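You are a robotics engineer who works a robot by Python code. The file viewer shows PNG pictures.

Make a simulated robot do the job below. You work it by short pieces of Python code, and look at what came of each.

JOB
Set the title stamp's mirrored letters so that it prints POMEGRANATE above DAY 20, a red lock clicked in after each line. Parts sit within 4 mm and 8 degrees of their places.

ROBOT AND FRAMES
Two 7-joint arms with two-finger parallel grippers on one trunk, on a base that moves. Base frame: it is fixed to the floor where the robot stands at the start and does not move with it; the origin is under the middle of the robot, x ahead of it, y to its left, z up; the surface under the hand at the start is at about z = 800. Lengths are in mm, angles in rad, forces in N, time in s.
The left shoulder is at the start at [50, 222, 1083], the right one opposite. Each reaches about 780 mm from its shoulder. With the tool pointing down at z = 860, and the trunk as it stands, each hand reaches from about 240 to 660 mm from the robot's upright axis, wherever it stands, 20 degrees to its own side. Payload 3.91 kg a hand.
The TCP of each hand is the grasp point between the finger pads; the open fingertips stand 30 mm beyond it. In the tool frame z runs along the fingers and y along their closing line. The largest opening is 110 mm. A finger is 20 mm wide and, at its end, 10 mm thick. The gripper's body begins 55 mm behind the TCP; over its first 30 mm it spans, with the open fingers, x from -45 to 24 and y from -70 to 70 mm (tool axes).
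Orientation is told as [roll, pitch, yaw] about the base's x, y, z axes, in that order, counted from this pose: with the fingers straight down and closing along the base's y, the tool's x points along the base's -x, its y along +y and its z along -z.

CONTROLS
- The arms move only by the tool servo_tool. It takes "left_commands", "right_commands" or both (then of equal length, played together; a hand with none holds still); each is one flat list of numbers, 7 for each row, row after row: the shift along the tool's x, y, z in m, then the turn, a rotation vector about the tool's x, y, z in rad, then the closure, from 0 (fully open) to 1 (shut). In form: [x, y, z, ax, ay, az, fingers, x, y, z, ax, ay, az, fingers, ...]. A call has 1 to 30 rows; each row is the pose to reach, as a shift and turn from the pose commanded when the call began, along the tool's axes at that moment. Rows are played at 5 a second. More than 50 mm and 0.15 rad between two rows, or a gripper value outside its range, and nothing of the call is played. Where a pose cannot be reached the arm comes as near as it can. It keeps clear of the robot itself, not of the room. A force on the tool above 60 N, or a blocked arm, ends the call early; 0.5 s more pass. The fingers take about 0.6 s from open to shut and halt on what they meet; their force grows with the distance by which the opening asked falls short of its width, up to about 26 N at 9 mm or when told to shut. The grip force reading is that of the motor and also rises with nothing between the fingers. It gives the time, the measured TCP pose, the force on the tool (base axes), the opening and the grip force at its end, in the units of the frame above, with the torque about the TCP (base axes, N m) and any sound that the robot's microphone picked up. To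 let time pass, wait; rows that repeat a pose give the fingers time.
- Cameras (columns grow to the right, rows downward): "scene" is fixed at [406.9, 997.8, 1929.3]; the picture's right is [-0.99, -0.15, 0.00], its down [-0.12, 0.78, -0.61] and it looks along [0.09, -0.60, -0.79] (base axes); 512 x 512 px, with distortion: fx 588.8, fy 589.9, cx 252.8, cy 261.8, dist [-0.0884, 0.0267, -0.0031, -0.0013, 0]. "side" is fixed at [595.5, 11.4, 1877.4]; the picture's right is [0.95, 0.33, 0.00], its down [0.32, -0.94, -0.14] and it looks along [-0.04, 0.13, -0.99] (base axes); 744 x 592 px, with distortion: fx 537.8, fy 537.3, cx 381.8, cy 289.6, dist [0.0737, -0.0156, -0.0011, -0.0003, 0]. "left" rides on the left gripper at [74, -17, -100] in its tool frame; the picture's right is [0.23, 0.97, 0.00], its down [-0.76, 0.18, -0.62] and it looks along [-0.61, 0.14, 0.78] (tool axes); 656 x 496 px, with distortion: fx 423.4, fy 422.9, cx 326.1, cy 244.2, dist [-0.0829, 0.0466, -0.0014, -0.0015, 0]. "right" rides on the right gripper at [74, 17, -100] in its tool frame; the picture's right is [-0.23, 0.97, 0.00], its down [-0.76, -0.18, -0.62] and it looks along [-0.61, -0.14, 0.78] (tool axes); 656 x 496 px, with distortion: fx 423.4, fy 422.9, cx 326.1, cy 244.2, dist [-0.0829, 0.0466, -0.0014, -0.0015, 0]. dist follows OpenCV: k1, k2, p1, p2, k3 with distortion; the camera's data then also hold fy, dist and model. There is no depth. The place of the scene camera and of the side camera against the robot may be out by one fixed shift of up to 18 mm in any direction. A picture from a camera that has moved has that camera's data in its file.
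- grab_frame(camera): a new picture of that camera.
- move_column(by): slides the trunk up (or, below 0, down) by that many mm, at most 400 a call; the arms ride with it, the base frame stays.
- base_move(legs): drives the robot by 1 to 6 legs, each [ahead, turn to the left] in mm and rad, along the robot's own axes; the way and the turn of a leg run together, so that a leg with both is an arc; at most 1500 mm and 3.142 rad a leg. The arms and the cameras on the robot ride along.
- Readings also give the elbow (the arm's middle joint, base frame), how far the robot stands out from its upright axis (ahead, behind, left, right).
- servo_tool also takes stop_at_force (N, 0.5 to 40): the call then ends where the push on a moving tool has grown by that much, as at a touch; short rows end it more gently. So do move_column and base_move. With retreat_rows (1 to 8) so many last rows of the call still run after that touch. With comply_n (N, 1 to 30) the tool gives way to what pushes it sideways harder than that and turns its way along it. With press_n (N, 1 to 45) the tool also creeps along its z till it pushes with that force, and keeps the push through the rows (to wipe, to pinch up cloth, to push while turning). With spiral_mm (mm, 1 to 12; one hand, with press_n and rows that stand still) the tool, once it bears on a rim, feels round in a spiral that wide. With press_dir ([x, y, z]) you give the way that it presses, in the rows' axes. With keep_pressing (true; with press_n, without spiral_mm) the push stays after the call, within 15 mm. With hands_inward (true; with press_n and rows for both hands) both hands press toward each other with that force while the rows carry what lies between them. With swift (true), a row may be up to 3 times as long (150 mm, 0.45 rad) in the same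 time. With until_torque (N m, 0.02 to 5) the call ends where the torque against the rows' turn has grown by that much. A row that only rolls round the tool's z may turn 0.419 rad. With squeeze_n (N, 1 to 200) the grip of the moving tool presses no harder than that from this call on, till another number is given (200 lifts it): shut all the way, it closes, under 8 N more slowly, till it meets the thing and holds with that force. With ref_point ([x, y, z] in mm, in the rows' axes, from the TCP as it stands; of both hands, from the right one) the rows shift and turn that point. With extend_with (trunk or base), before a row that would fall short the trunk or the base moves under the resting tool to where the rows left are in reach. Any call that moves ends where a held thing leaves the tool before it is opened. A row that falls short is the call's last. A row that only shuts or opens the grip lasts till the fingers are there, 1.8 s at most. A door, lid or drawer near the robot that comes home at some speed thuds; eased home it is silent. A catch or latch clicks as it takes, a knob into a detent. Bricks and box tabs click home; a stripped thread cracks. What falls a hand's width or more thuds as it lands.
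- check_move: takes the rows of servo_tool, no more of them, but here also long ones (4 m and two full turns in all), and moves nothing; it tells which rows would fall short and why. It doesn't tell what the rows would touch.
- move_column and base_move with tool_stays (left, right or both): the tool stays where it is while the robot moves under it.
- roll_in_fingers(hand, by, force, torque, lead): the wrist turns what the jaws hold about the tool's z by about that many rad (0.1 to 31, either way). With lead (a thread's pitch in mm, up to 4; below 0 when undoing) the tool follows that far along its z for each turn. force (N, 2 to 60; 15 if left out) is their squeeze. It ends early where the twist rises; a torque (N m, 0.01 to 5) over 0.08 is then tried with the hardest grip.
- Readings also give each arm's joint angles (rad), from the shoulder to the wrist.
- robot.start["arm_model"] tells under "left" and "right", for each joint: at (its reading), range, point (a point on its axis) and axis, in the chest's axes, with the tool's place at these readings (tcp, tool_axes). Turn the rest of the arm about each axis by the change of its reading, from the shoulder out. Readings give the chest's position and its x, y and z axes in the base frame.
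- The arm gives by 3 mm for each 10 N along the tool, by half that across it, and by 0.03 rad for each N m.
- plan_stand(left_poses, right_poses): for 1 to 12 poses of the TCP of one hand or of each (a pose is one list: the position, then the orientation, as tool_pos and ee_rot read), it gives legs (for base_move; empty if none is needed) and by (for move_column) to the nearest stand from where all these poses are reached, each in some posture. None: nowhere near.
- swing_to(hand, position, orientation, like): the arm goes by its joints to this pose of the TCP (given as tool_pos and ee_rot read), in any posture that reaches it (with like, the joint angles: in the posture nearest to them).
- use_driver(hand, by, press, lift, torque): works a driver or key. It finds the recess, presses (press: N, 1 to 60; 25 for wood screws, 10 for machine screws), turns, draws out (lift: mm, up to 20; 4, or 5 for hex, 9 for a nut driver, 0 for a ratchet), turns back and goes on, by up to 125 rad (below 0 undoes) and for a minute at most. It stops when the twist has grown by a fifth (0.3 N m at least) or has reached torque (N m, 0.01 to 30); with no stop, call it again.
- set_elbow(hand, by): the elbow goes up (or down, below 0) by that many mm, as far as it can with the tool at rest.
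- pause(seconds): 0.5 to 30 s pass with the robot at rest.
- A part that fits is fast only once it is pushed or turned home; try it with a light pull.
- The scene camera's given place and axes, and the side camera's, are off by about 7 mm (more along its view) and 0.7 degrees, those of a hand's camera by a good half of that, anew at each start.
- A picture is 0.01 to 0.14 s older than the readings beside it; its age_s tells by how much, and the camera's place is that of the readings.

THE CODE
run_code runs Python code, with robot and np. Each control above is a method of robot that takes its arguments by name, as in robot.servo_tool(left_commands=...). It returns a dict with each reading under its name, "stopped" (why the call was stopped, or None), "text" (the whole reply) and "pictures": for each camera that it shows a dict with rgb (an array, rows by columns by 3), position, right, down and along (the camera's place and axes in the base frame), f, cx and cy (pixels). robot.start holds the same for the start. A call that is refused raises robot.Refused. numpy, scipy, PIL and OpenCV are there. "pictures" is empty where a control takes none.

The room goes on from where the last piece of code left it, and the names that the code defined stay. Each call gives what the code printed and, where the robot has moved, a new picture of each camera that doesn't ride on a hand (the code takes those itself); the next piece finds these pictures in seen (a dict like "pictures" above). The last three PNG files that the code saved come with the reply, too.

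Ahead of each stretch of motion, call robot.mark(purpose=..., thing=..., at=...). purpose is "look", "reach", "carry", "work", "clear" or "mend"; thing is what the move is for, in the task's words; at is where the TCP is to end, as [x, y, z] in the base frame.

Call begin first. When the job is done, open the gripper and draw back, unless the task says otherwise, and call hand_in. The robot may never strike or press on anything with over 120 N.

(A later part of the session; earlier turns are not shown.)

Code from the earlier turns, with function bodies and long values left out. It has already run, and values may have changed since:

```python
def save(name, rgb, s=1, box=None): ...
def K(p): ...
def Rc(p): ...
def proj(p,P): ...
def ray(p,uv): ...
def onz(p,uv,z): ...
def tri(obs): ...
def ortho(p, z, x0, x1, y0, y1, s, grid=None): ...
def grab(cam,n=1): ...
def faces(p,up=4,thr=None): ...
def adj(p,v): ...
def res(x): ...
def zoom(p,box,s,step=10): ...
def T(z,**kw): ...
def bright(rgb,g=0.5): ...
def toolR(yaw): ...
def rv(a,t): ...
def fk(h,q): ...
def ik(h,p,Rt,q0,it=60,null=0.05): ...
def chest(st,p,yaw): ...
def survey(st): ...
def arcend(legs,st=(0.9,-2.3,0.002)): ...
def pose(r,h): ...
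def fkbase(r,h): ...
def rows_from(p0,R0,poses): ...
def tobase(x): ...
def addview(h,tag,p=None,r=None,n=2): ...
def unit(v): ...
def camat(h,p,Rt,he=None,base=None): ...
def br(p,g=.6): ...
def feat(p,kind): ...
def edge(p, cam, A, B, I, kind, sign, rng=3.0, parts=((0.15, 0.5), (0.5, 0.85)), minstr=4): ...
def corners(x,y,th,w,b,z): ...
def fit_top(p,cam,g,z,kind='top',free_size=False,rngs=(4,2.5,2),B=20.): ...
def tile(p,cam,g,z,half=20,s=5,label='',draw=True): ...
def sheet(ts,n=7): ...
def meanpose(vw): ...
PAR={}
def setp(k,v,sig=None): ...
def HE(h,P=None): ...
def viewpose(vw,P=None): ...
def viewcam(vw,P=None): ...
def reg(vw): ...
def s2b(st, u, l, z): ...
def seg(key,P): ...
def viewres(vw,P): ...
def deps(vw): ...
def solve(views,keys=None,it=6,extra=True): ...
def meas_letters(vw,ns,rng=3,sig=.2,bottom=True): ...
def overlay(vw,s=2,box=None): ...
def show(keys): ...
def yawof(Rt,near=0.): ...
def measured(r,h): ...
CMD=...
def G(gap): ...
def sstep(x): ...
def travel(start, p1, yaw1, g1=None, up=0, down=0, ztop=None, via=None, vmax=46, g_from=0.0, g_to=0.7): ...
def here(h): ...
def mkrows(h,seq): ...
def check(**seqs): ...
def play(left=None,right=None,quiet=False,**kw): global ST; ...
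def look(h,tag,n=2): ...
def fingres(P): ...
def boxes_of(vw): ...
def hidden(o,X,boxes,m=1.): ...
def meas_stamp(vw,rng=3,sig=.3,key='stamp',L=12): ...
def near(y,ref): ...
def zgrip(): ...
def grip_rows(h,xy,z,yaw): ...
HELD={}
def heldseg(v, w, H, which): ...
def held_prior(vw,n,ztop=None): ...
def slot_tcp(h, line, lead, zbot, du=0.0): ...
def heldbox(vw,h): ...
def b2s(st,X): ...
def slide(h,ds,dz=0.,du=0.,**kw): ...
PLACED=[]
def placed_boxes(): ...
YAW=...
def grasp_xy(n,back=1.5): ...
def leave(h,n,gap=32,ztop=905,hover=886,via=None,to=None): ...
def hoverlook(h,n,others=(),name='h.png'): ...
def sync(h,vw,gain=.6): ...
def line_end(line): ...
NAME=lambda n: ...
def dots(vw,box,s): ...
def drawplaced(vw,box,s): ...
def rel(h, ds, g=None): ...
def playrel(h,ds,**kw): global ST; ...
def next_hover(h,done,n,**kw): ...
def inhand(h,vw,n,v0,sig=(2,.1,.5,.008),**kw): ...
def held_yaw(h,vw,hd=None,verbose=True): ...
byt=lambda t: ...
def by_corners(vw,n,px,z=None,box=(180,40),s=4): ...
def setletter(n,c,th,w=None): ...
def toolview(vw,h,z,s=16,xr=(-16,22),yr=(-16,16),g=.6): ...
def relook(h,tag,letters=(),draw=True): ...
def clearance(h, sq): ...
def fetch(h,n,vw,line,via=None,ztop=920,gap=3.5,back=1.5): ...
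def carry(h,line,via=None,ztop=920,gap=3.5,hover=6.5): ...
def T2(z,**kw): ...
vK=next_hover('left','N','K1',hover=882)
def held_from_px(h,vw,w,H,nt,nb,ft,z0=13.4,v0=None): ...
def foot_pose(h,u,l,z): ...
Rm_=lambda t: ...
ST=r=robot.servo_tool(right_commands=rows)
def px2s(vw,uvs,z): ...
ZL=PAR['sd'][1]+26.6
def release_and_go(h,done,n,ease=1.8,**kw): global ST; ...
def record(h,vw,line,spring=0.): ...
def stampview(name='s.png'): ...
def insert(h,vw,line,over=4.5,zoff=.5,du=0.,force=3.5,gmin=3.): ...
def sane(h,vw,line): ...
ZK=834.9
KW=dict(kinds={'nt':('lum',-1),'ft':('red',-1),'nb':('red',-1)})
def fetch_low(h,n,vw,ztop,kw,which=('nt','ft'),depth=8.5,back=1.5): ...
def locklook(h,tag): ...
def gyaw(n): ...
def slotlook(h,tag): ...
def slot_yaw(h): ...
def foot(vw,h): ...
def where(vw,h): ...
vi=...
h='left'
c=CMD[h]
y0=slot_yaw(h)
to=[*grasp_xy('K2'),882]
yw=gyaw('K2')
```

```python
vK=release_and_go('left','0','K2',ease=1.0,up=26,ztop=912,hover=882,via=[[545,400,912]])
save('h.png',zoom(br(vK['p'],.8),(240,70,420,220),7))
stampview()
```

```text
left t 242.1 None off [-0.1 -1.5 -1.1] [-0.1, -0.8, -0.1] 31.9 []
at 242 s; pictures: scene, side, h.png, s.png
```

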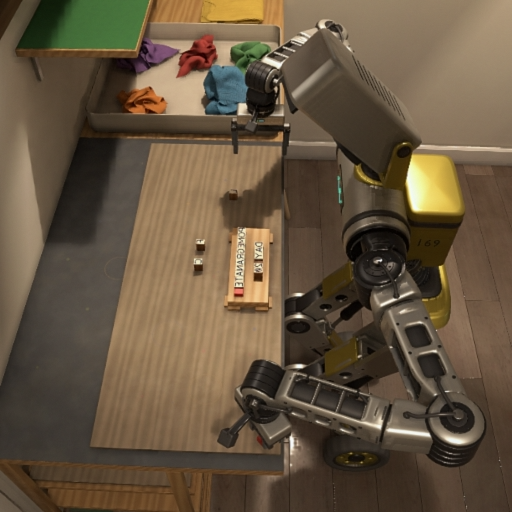

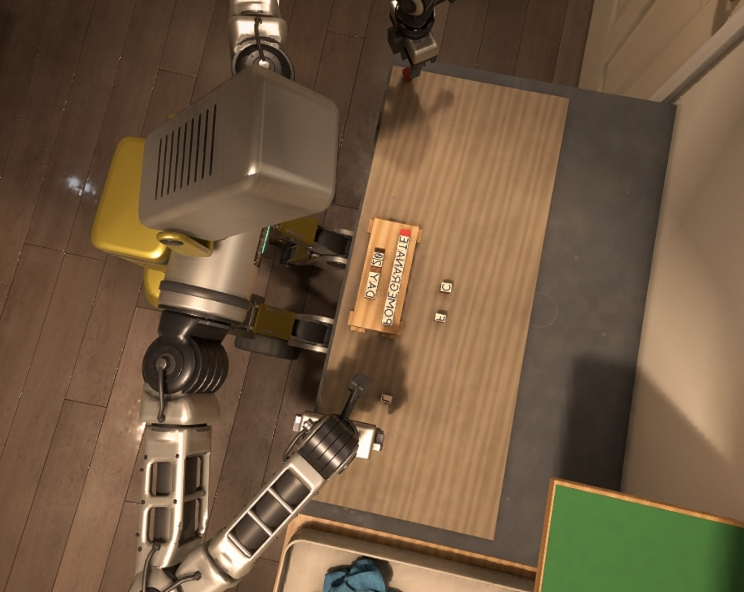

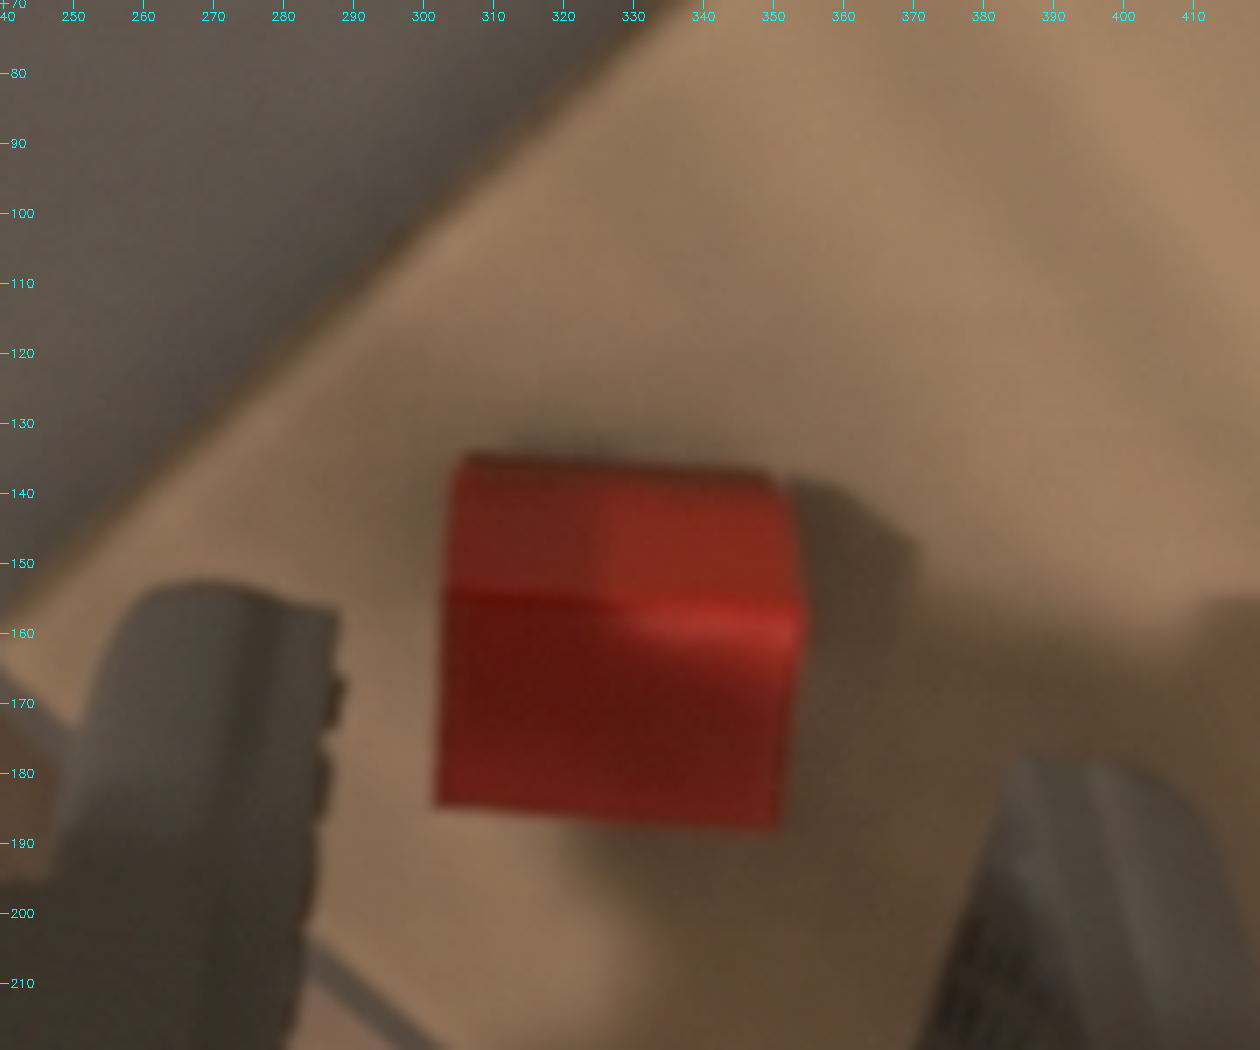

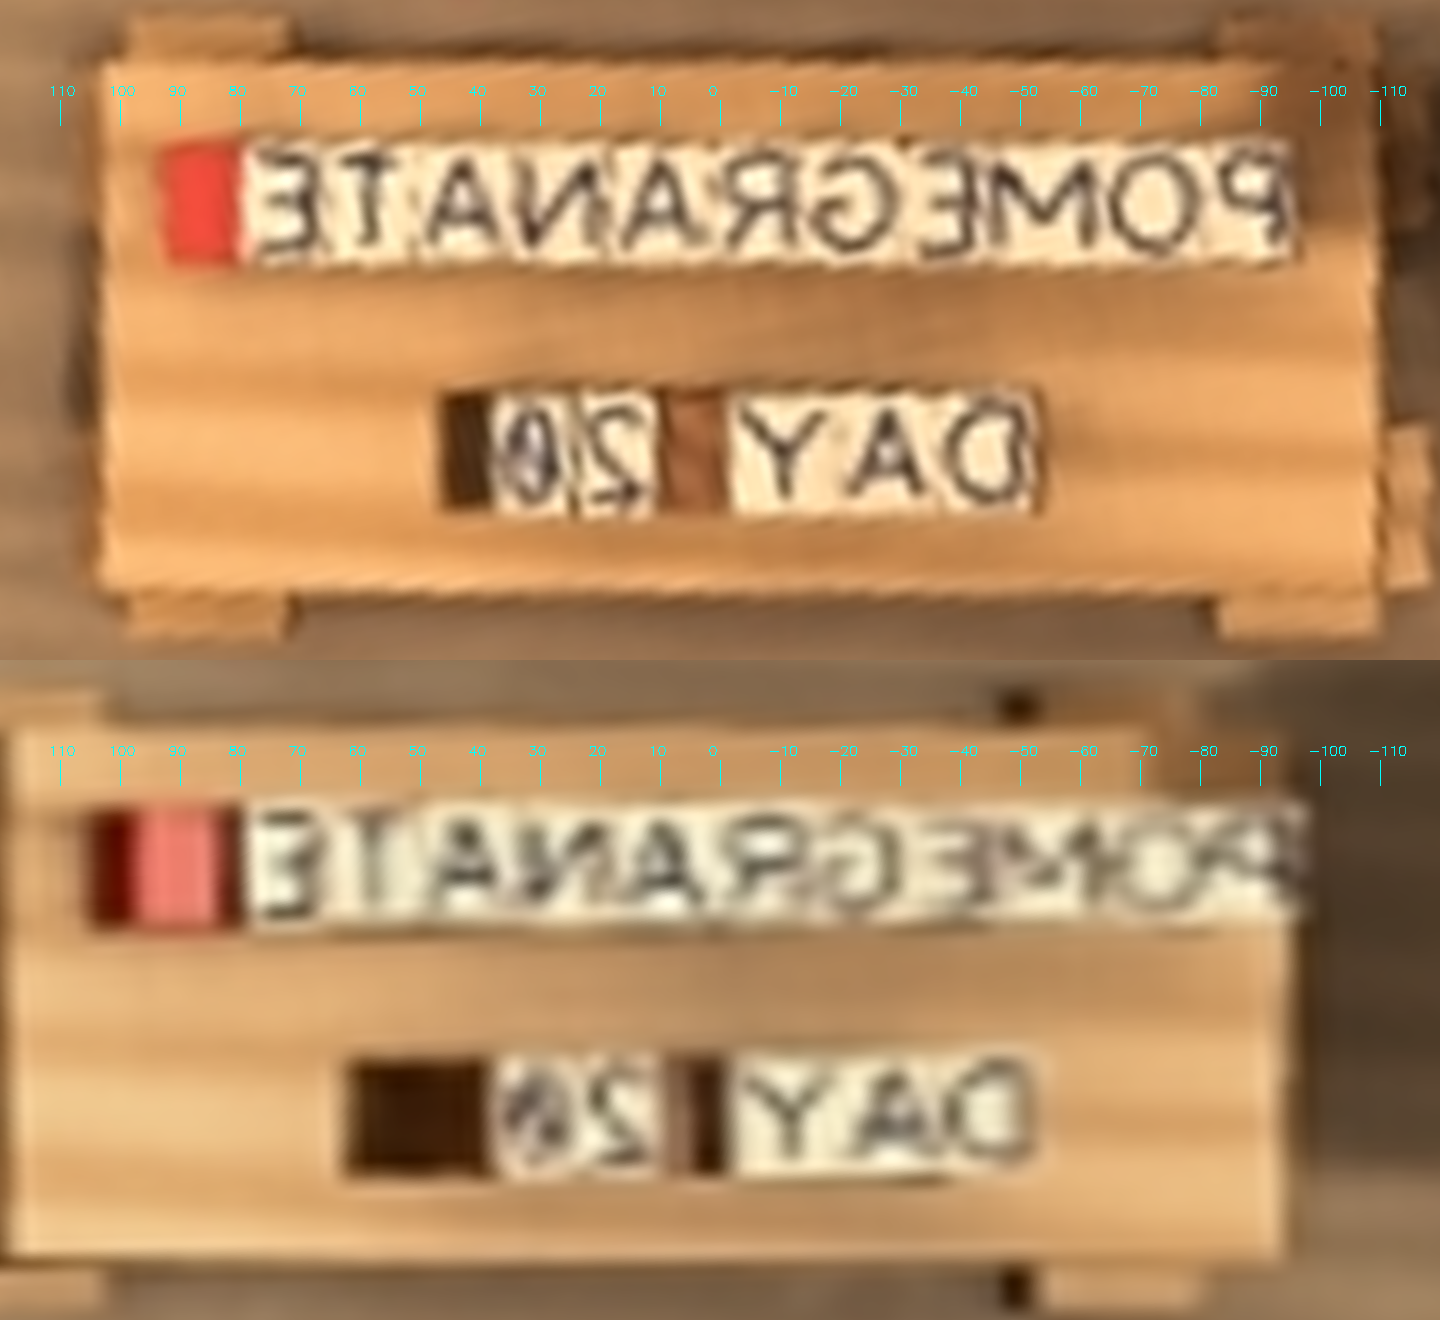

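```python
c,th,w=by_corners(vK,'K2',[(445,587),(807,606),(781,829),(434,806)],z=ZK,box=(240,70),s=7)
print(PAR['LK2'], YAW['K2'])
```

```text
K2 [444.4  583.54 834.9 ] th -38.9 B 20.05 w 14.13 angle of w -129.1
[444.25791543 584.72680555  -0.83775804] -138
at 242 s; pictures: none, as the robot has not moved
```

```python
setletter('K2',c,th,14.2)
def grip_rows(h,xy,z,yaw):
    p0,y0,g0=here(h); p1=np.r_[xy,z]; d=p0[2]-z
    return [(np.r_[xy,z+d*.75],y0+(yaw-y0)*.6,g0),(np.r_[xy,z+d*.45],yaw,g0),(np.r_[xy,z+d*.12],yaw,g0),(p1,yaw,g0),(p1,yaw,1.)]
xy=grasp_xy('K2'); print(xy,np.degrees(gyaw('K2')), here('left'))
t=robot.check_move(left_commands=mkrows('left',grip_rows('left',xy,851.5,gyaw('K2'))))['text']; print(t)
assert 'every row' in t
vg=fetch_low('left','K2',vK,ZK,KW)
```

```text
[446.9712593  586.73368737] -128.9204839756023 (array([447.30480921, 587.47024103, 882.        ]), np.float64(-2.408554367752175), 0.7090909090909091)
every row is in reach
left t 243.6 at [447.3 586.3 851.6] off [ 0.4 -0.4  0.1] [ 0.002  0.    -0.001] F [-0.5, -0.3, 0.6] gap 18.8 25.6 q [ 1.24  1.89 -1.44  2.24  1.53 -1.36 -2.  ]
["left joints allow a turn about the tool's z of: [0.873, -4.887]"]
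in hand K2 [-3.528 -0.15  16.718 -0.   ] prior [-4.02 -0.15 16.73  0.  ] [('nt', -0.3), ('ft', -0.8), ('ft', -0.9)]
finger set back by 0.93 grip depth 8.4
at 244 s; pictures: scene, side, g.png
```

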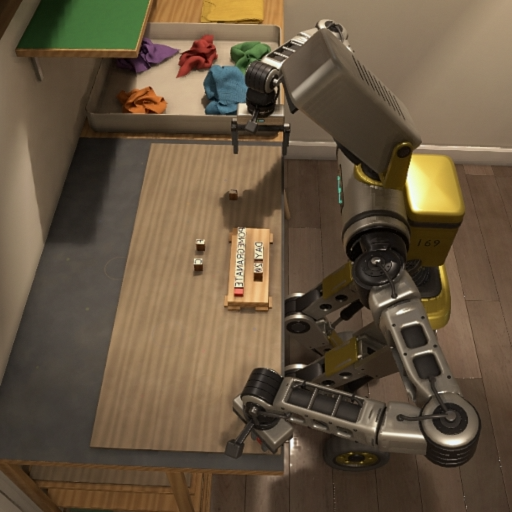

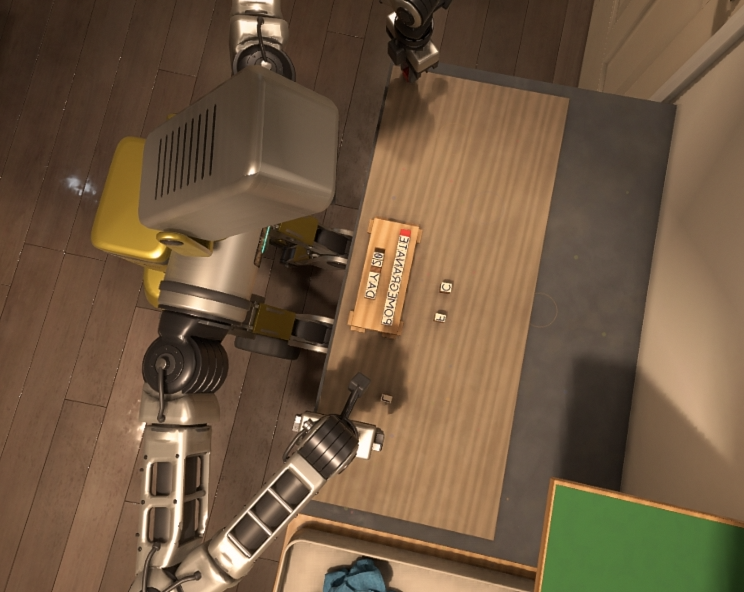

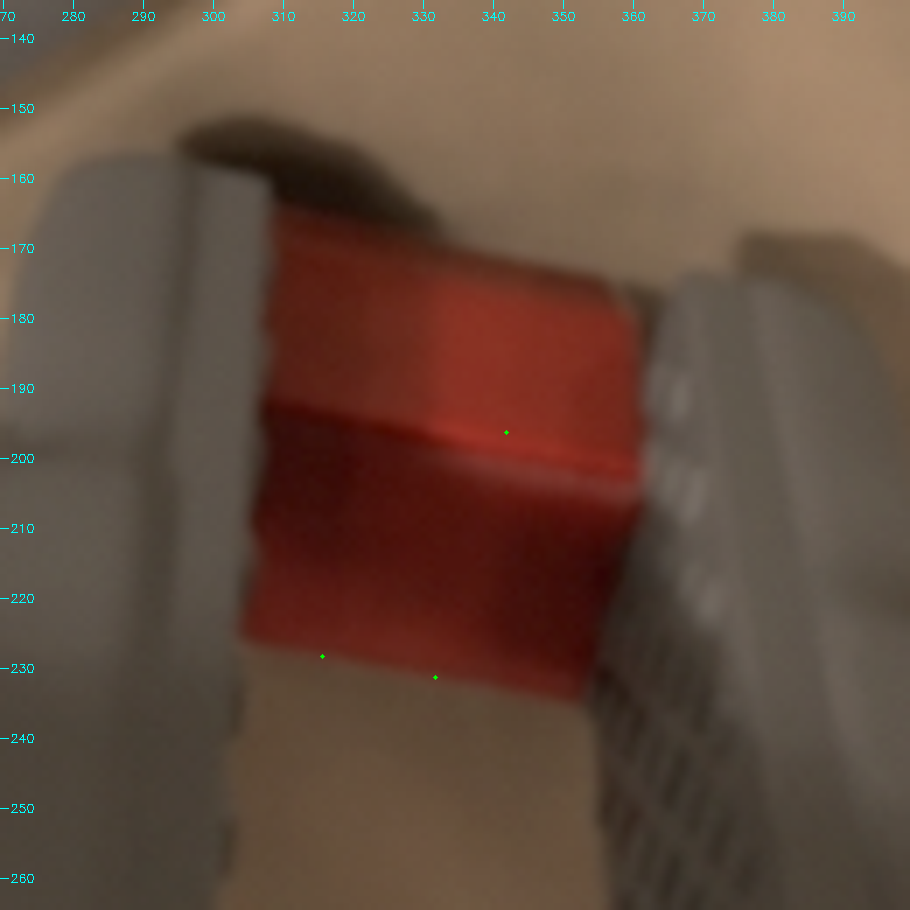

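```python
vs=carry('left',2,via=[[545,420,920]],gap=6.5,hover=5.5)
print(foot(vs,'left'))
save('h.png',zoom(br(vs['p'],.8),(240,130,440,330),6))
```

```text
clearance 99 down 18
left t 246.6 at [510.6 224.5 881.1] off [-0.4  0.6  0.6] [-0.    -0.005 -0.001] F [-0.6, 0.7, -0.4] gap 18.8 26.2 q [ 1.41  0.49 -1.44  2.31  1.5  -1.7   0.25]
["left joints allow a turn about the tool's z of: [3.142, -2.793]"]
view corr [-0.261  0.505 -0.7    0.     0.    -0.   ] stamp [5.38632e+02 1.74134e+02 1.31000e-01] n 23 ends 9 med 0.3
in hand K2 [-4.692 -0.15  16.718 -0.   ] prior [-3.53 -0.15 16.72 -0.  ] [('ft', -0.5), ('ft', 0.3)]
MOVED IN HAND
foot (u of middle, leading l, z) [-21.09  43.08 842.94] tool turn error [-0.0002 -0.0041 -0.0025]
[-21.09408453  43.07603092 842.94050286]
at 247 s; pictures: scene, side, a.png, h.png
```

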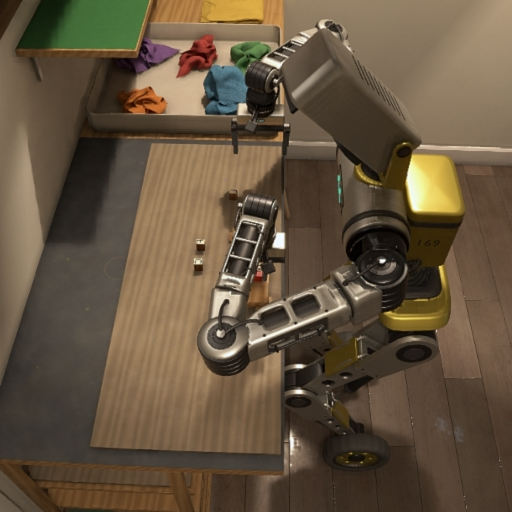

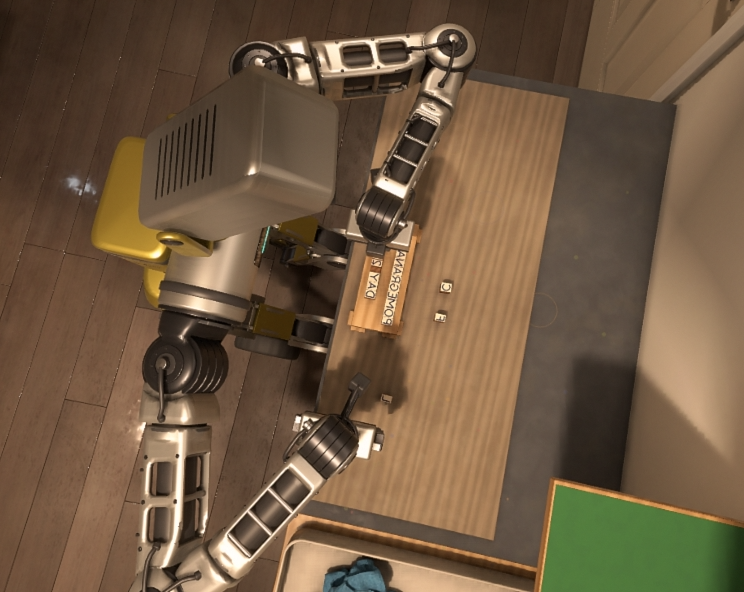

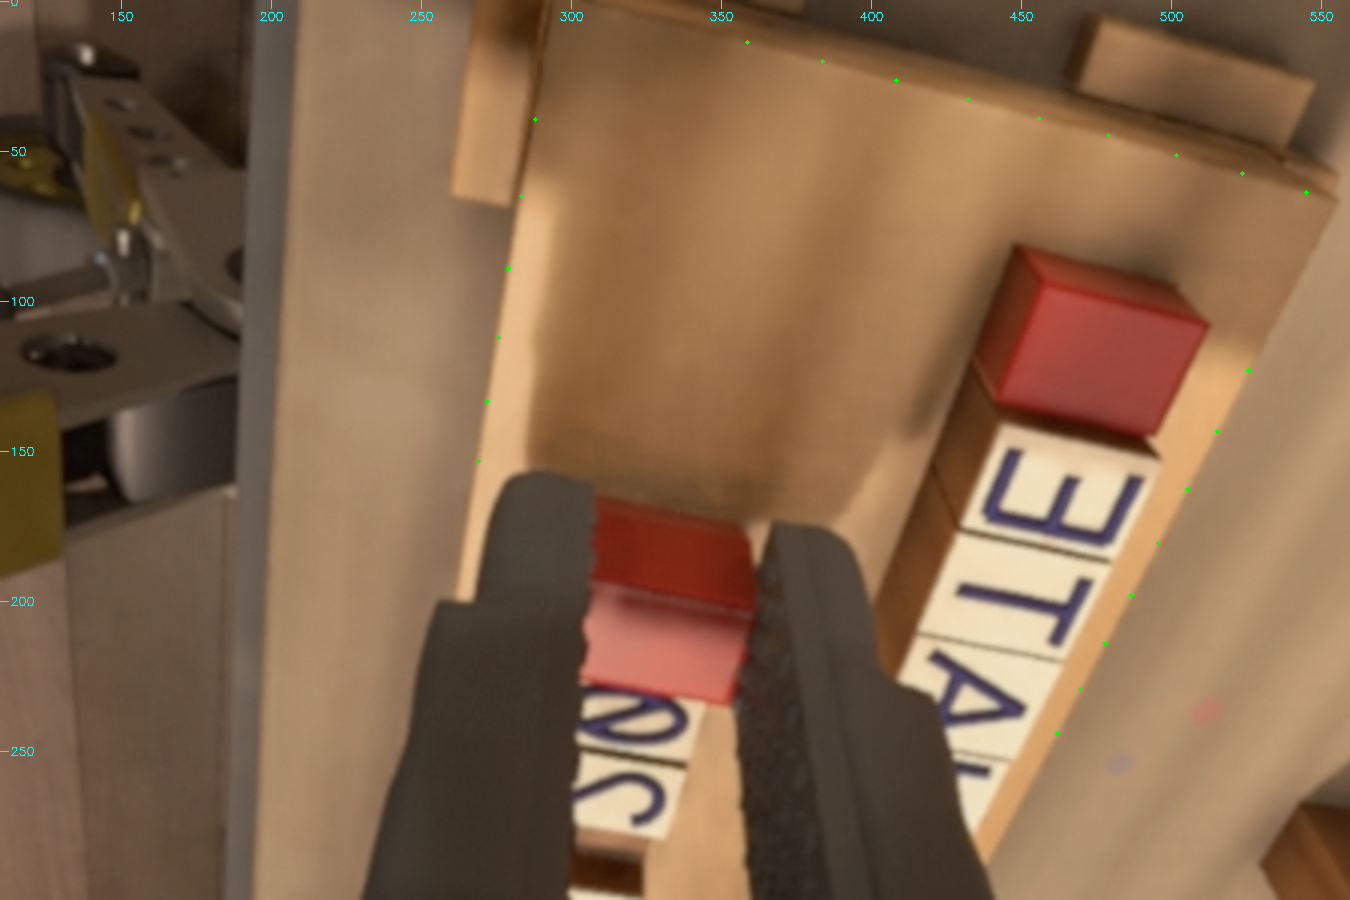

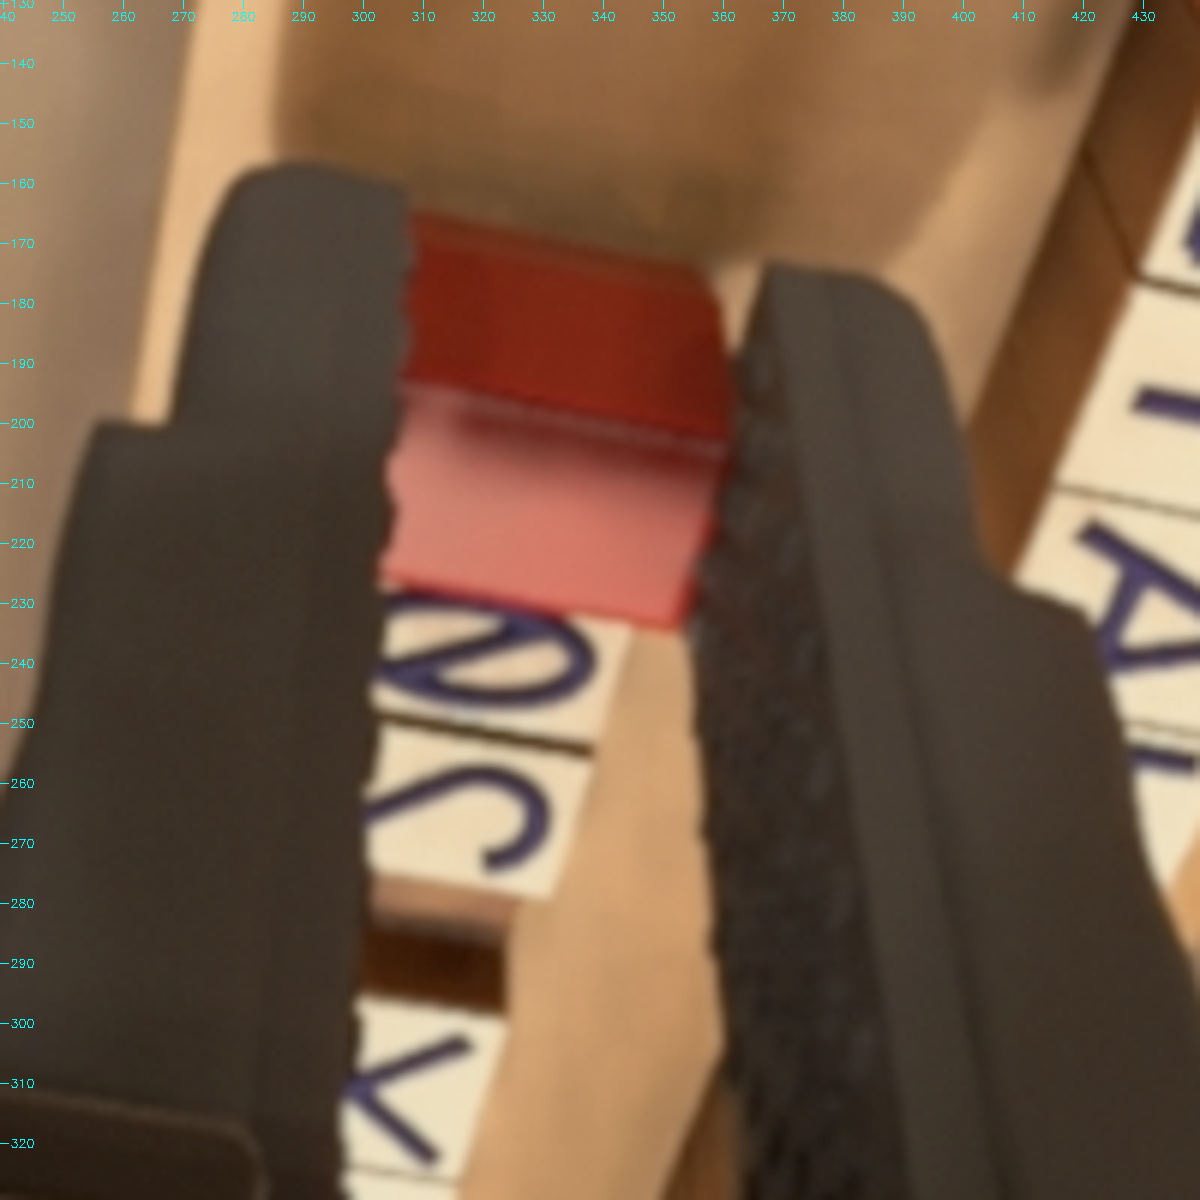

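```python
def U(px,box=(240,130),s=6): return np.array(px,float)/s+box-.5+.5/s
print('0 leading (top)',px2s(vs,U([(590,745),(400,712)]),ZL).round(2))
print('2 trailing',px2s(vs,U([(592,760),(400,724)]),ZL).round(2))
print('2 leading',px2s(vs,U([(552,900),(380,872)]),ZL).round(2))
print('Y trailing',px2s(vs,U([(505,1018),(360,995)]),ZL).round(2))
p,Rt=viewpose(vs); zt_=(p+Rt@HELD['left']['v'][:3])[2]
print('lock top z',zt_)
print('lock far edge',px2s(vs,U([(380,577),(678,630)]),zt_).round(2))
print('lock near edge',px2s(vs,U([(400,377),(727,437)]),zt_).round(2))
def U2(px): return np.array(px,float)/3+(110,0)-.5+.5/3
print('K1 top',px2s(vs,U2([(1044,280),(1208,323),(1155,438),(997,400)]),827.2+21).round(2))
print('E trailing',px2s(vs,U2([(1003,422),(1160,459)]),ZL).round(2))
print(PAR['sd'])
```

```text
0 leading (top) [[-11.49  25.06 854.12]
 [-24.32  25.08 854.12]]
2 trailing [[-11.05  23.82 854.12]
 [-24.13  24.08 854.12]]
2 leading [[-10.72  10.76 854.12]
 [-22.94  10.75 854.12]]
Y trailing [[-11.36  -1.49 854.12]
 [-22.09  -1.46 854.12]]
lock top z 863.8969067317547
lock far edge [[-28.6   42.67 863.9 ]
 [-10.68  42.71 863.9 ]]
lock near edge [[-30.07  56.26 863.9 ]
 [-11.51  56.43 863.9 ]]
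K1 top [[ 11.57  94.28 848.2 ]
 [ 31.3   94.15 848.2 ]
 [ 31.75  80.08 848.2 ]
 [ 11.8   80.18 848.2 ]]
E trailing [[ 11.16  80.07 854.12]
 [ 30.33  80.   854.12]]
[837.32363448 827.51736984 107.83521427  44.88591914  21.00481218
  20.85215324 189.26900295 102.30442339]
at 247 s; pictures: none, as the robot has not moved
```

```python
f=foot(vs,'left'); zt,zf=PAR['sd'][:2]; L=36.6
tg=[(-21,L+3,zt+5),(-21,L+.8,zt+3.8),(-21,L,zt+2.2),(-21,L,zt),(-21,L,zt-2),(-21,L,zt-4),(-21,L,zt-6),(-21,L,zt-8),(-21,L+.1,zf),(-21,L+.1,zf-1),(-21,L+.1,zf-2)]
robot.mark(purpose='carry',thing='red lock',at=[float(a) for a in slot_tcp('left',2,L,zf)])
r=playrel('left',[np.array(t)-f for t in tg],stop_at_force=6)
vl=locklook('left','K2a')
```

```text
left t 249.0 at [511.8 218.2 865.5] F [0.0, 1.4, 4.6] gap 18.8 26.0
['heard: snap']
view corr [ 0.065 -0.116  0.012  0.    -0.     0.   ] stamp [5.38590e+02 1.74208e+02 1.31000e-01] n 13 ends 7 med 0.47
in hand K2 [-4.844 -0.15  16.718 -0.   ] prior [-3.53 -0.15 16.72 -0.  ] [('nt', -0.3), ('nt', 0.3), ('ft', -0.1), ('ft', -0.0)]
foot (u of middle, leading l, z) [-21.05  36.61 827.68] tool turn error [ 0.002  -0.0014 -0.0024]
at 249 s; pictures: scene, side, a.png
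```

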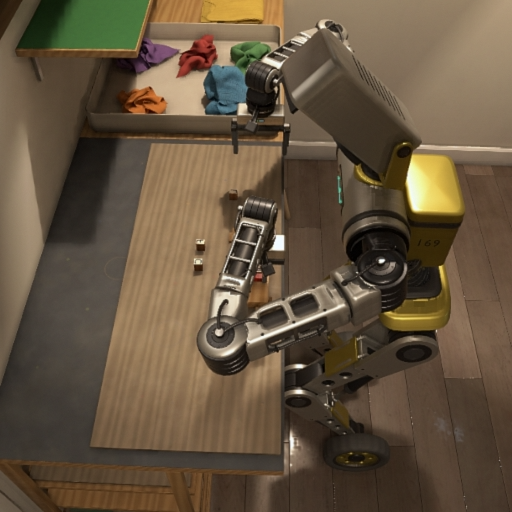

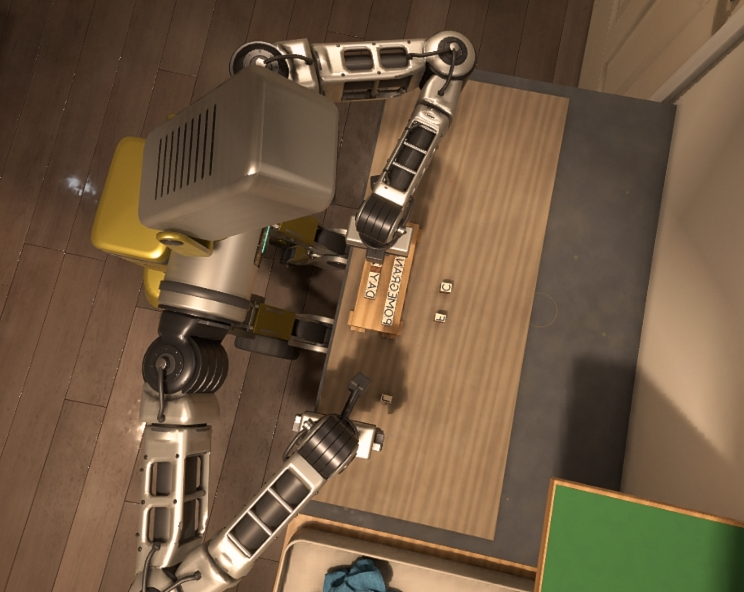

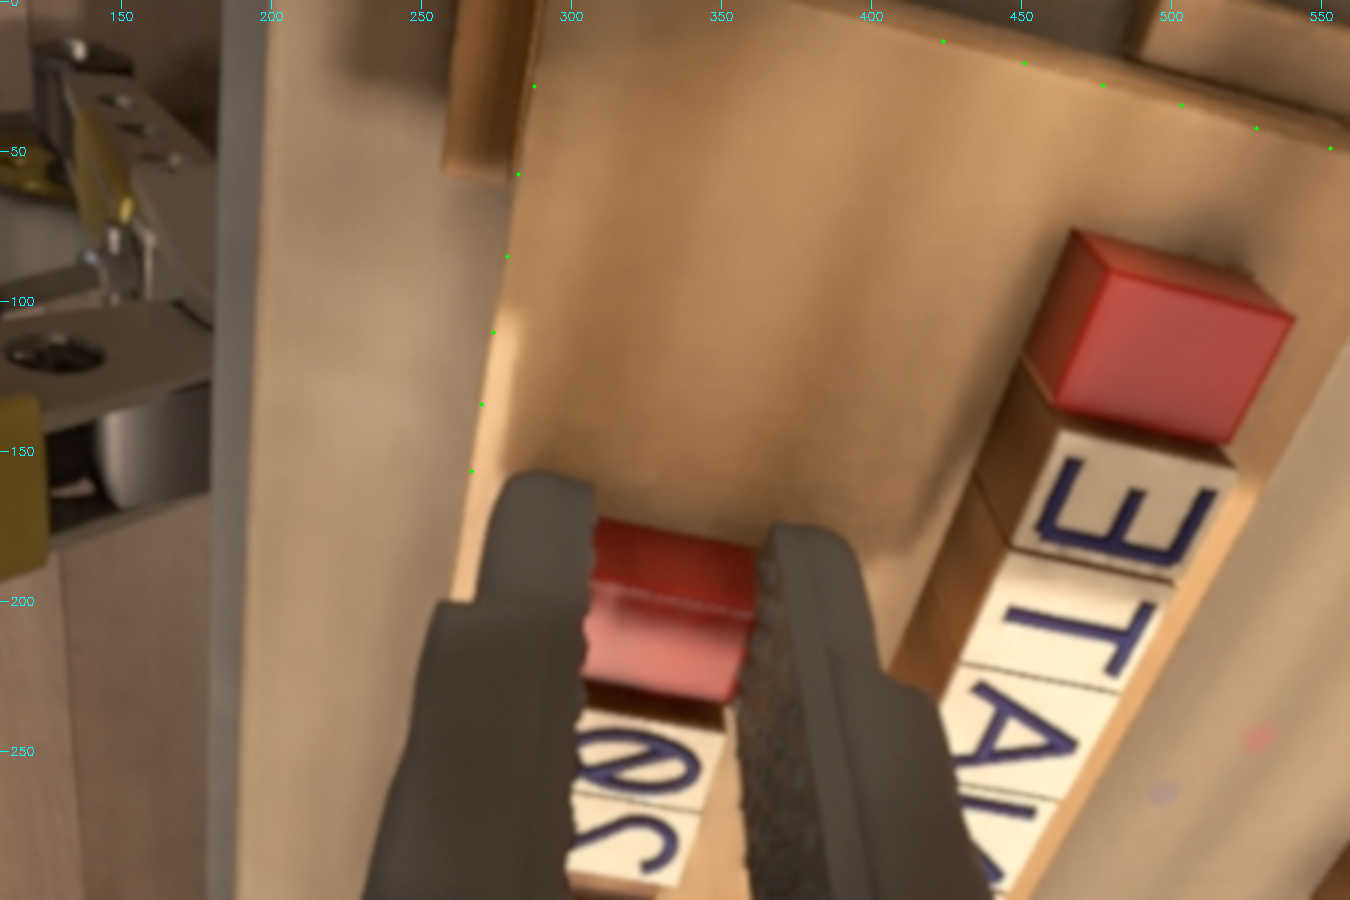

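```python
robot.mark(purpose='work',thing='red lock',at=[float(a) for a in CMD['left']['p']+[0,0,3]])
r=playrel('left',[(0,0,1.2),(0,0,2.4),(0,0,3.2),(0,0,3.2),(0,0,3.2)],stop_at_force=6)
vl2=locklook('left','K2b')
```

```text
left t 250.2 at [512.6 218.3 865.8] F [-0.4, 1.6, -4.0] gap 18.8 25.3
view corr [-4.880e-01  1.210e-01 -1.059e+00 -0.000e+00  1.000e-03 -1.000e-03] stamp [5.38903e+02 1.74131e+02 1.32000e-01] n 20 ends 8 med 0.28
in hand K2 [-4.857 -0.15  16.718 -0.   ] prior [-3.53 -0.15 16.72 -0.  ] [('nt', -0.2), ('nt', 0.3), ('ft', 0.2), ('ft', 0.2)]
foot (u of middle, leading l, z) [-21.17  37.07 827.4 ] tool turn error [ 0.0053  0.0004 -0.0033]
at 250 s; pictures: scene, side, a.png
```

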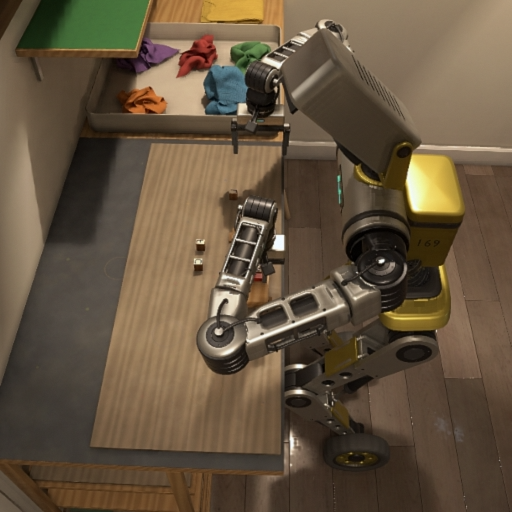

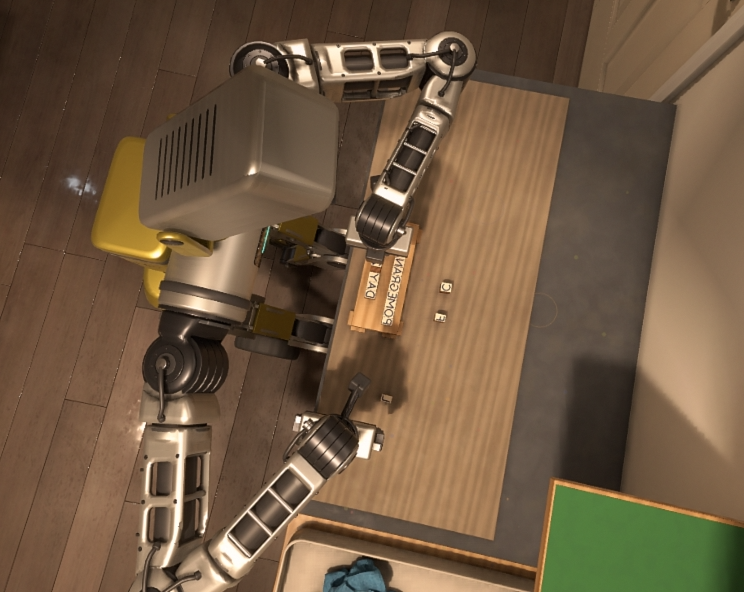

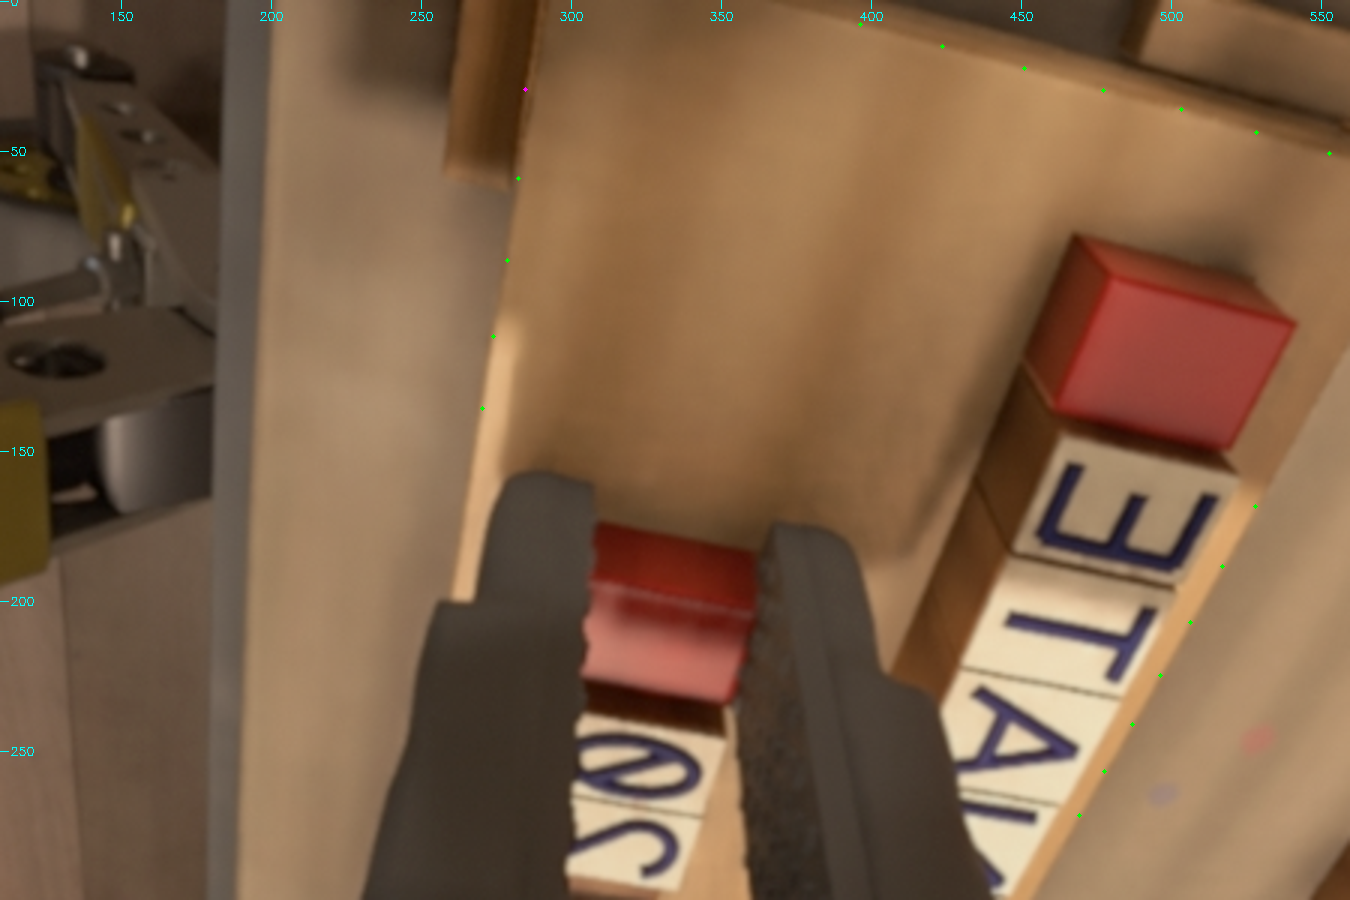

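```python
robot.mark(purpose='clear',thing='red lock',at=[545,450,950])
r=playrel('left',[(0,0,-.8),(0,0,-1.3)])
PLACED.append(('K2',2,36.6,14.2,21.)); HELD['left']=None
release_and_go('left','K2',None,ease=0,up=28,ztop=930,to=[545,450,950],yaw=slot_yaw('left'),gap=110,down=0)
stampview()
```

```text
left t 250.8 at [512.4 218.6 866. ] F [-0.8, 1.9, -0.6] gap 18.8 25.7
left t 253.5 None off [-0.4  0.8 -1.4] [-0.5, -0.6, 0.2] 110.0 []
at 254 s; pictures: scene, side, s.png
```

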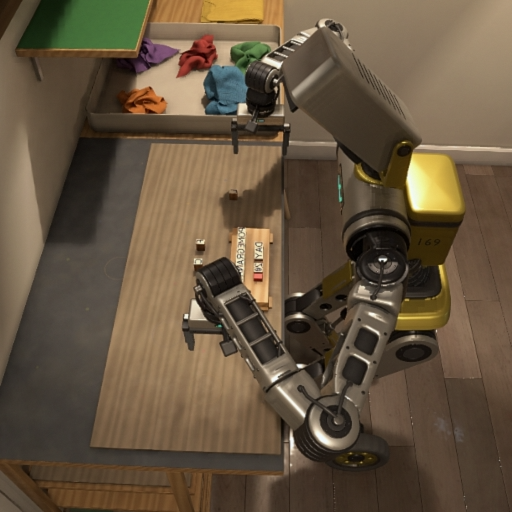

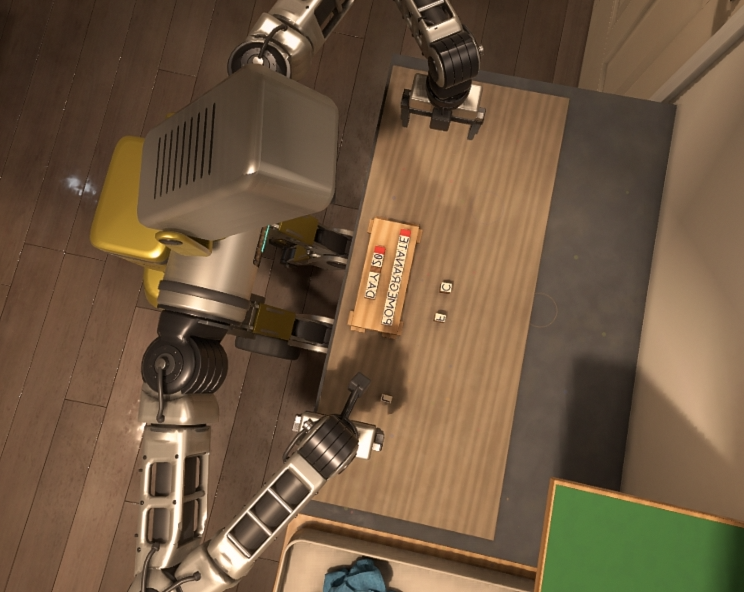

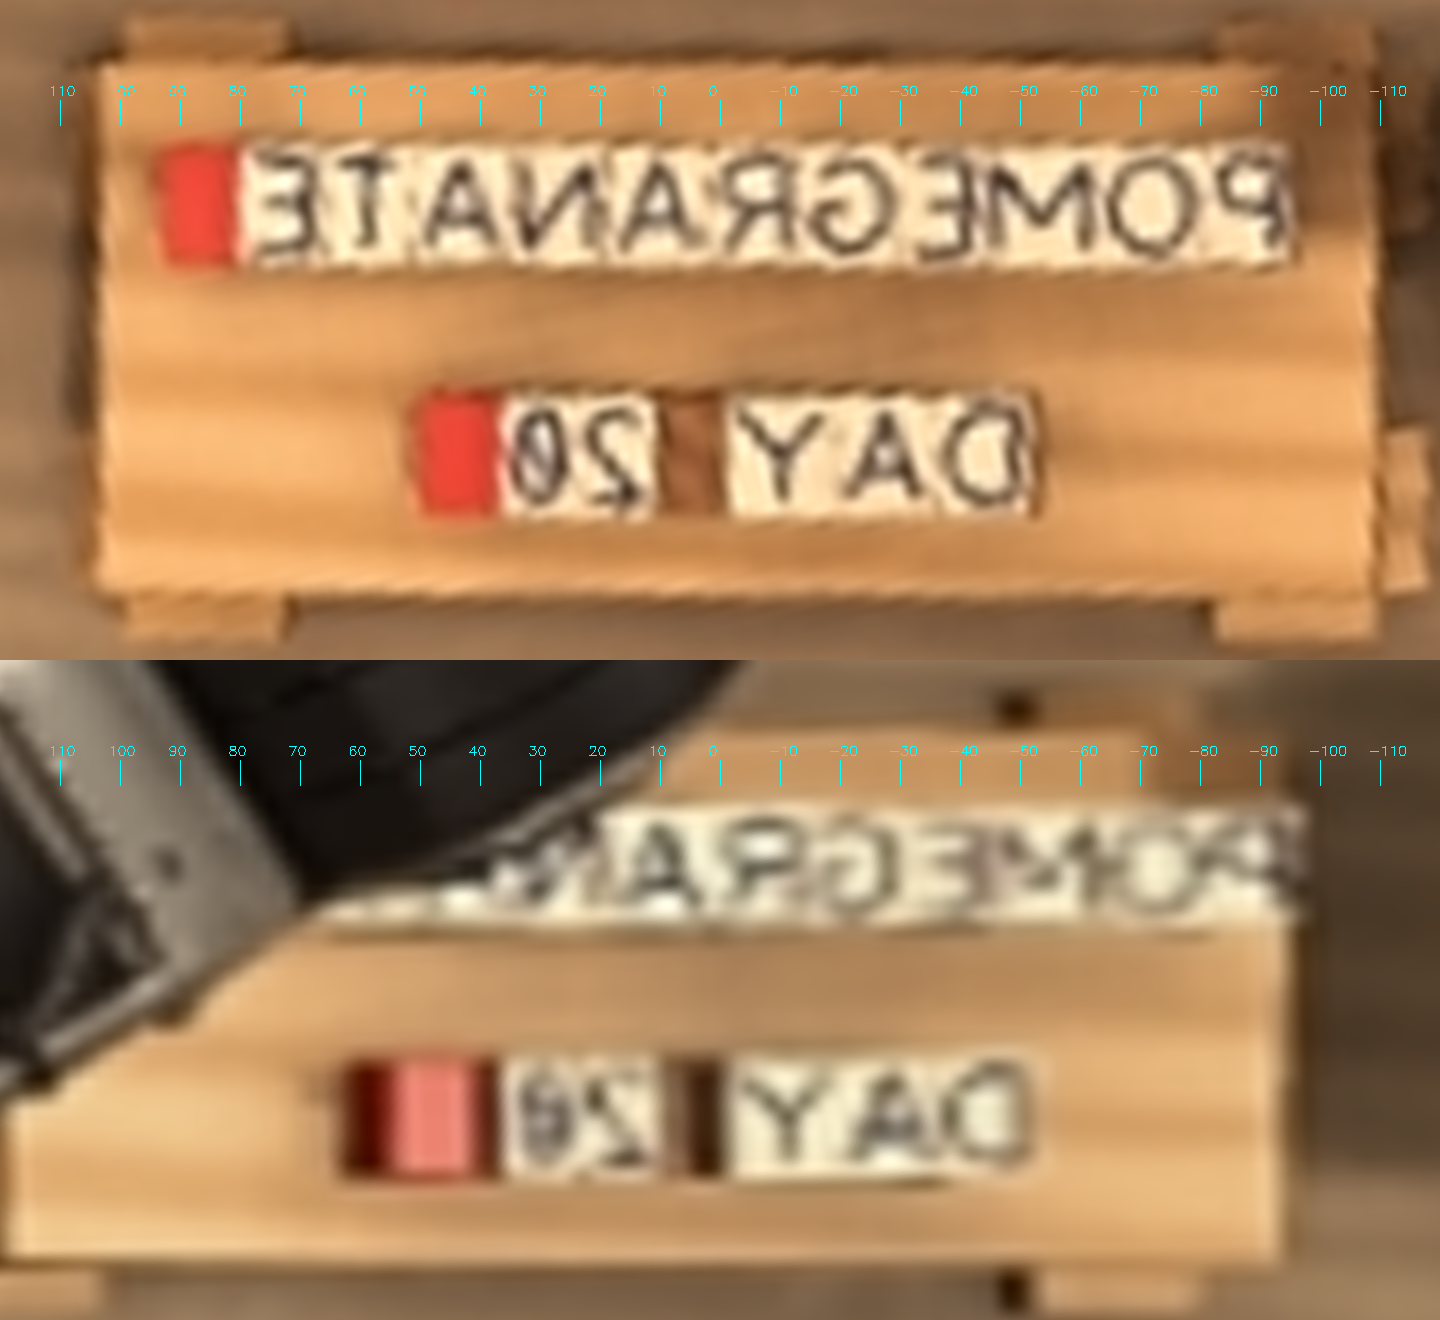

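```python
from PIL import Image
im=np.array(Image.open('s.png'))[:660,::-1]
save('print.png',np.ascontiguousarray(im))
a=grab('left',3)['rgb']; b=grab('right',3)['rgb']
save('hands.png',np.hstack([a,b]))
```

```text
at 254 s; pictures: print.png, hands.png
```

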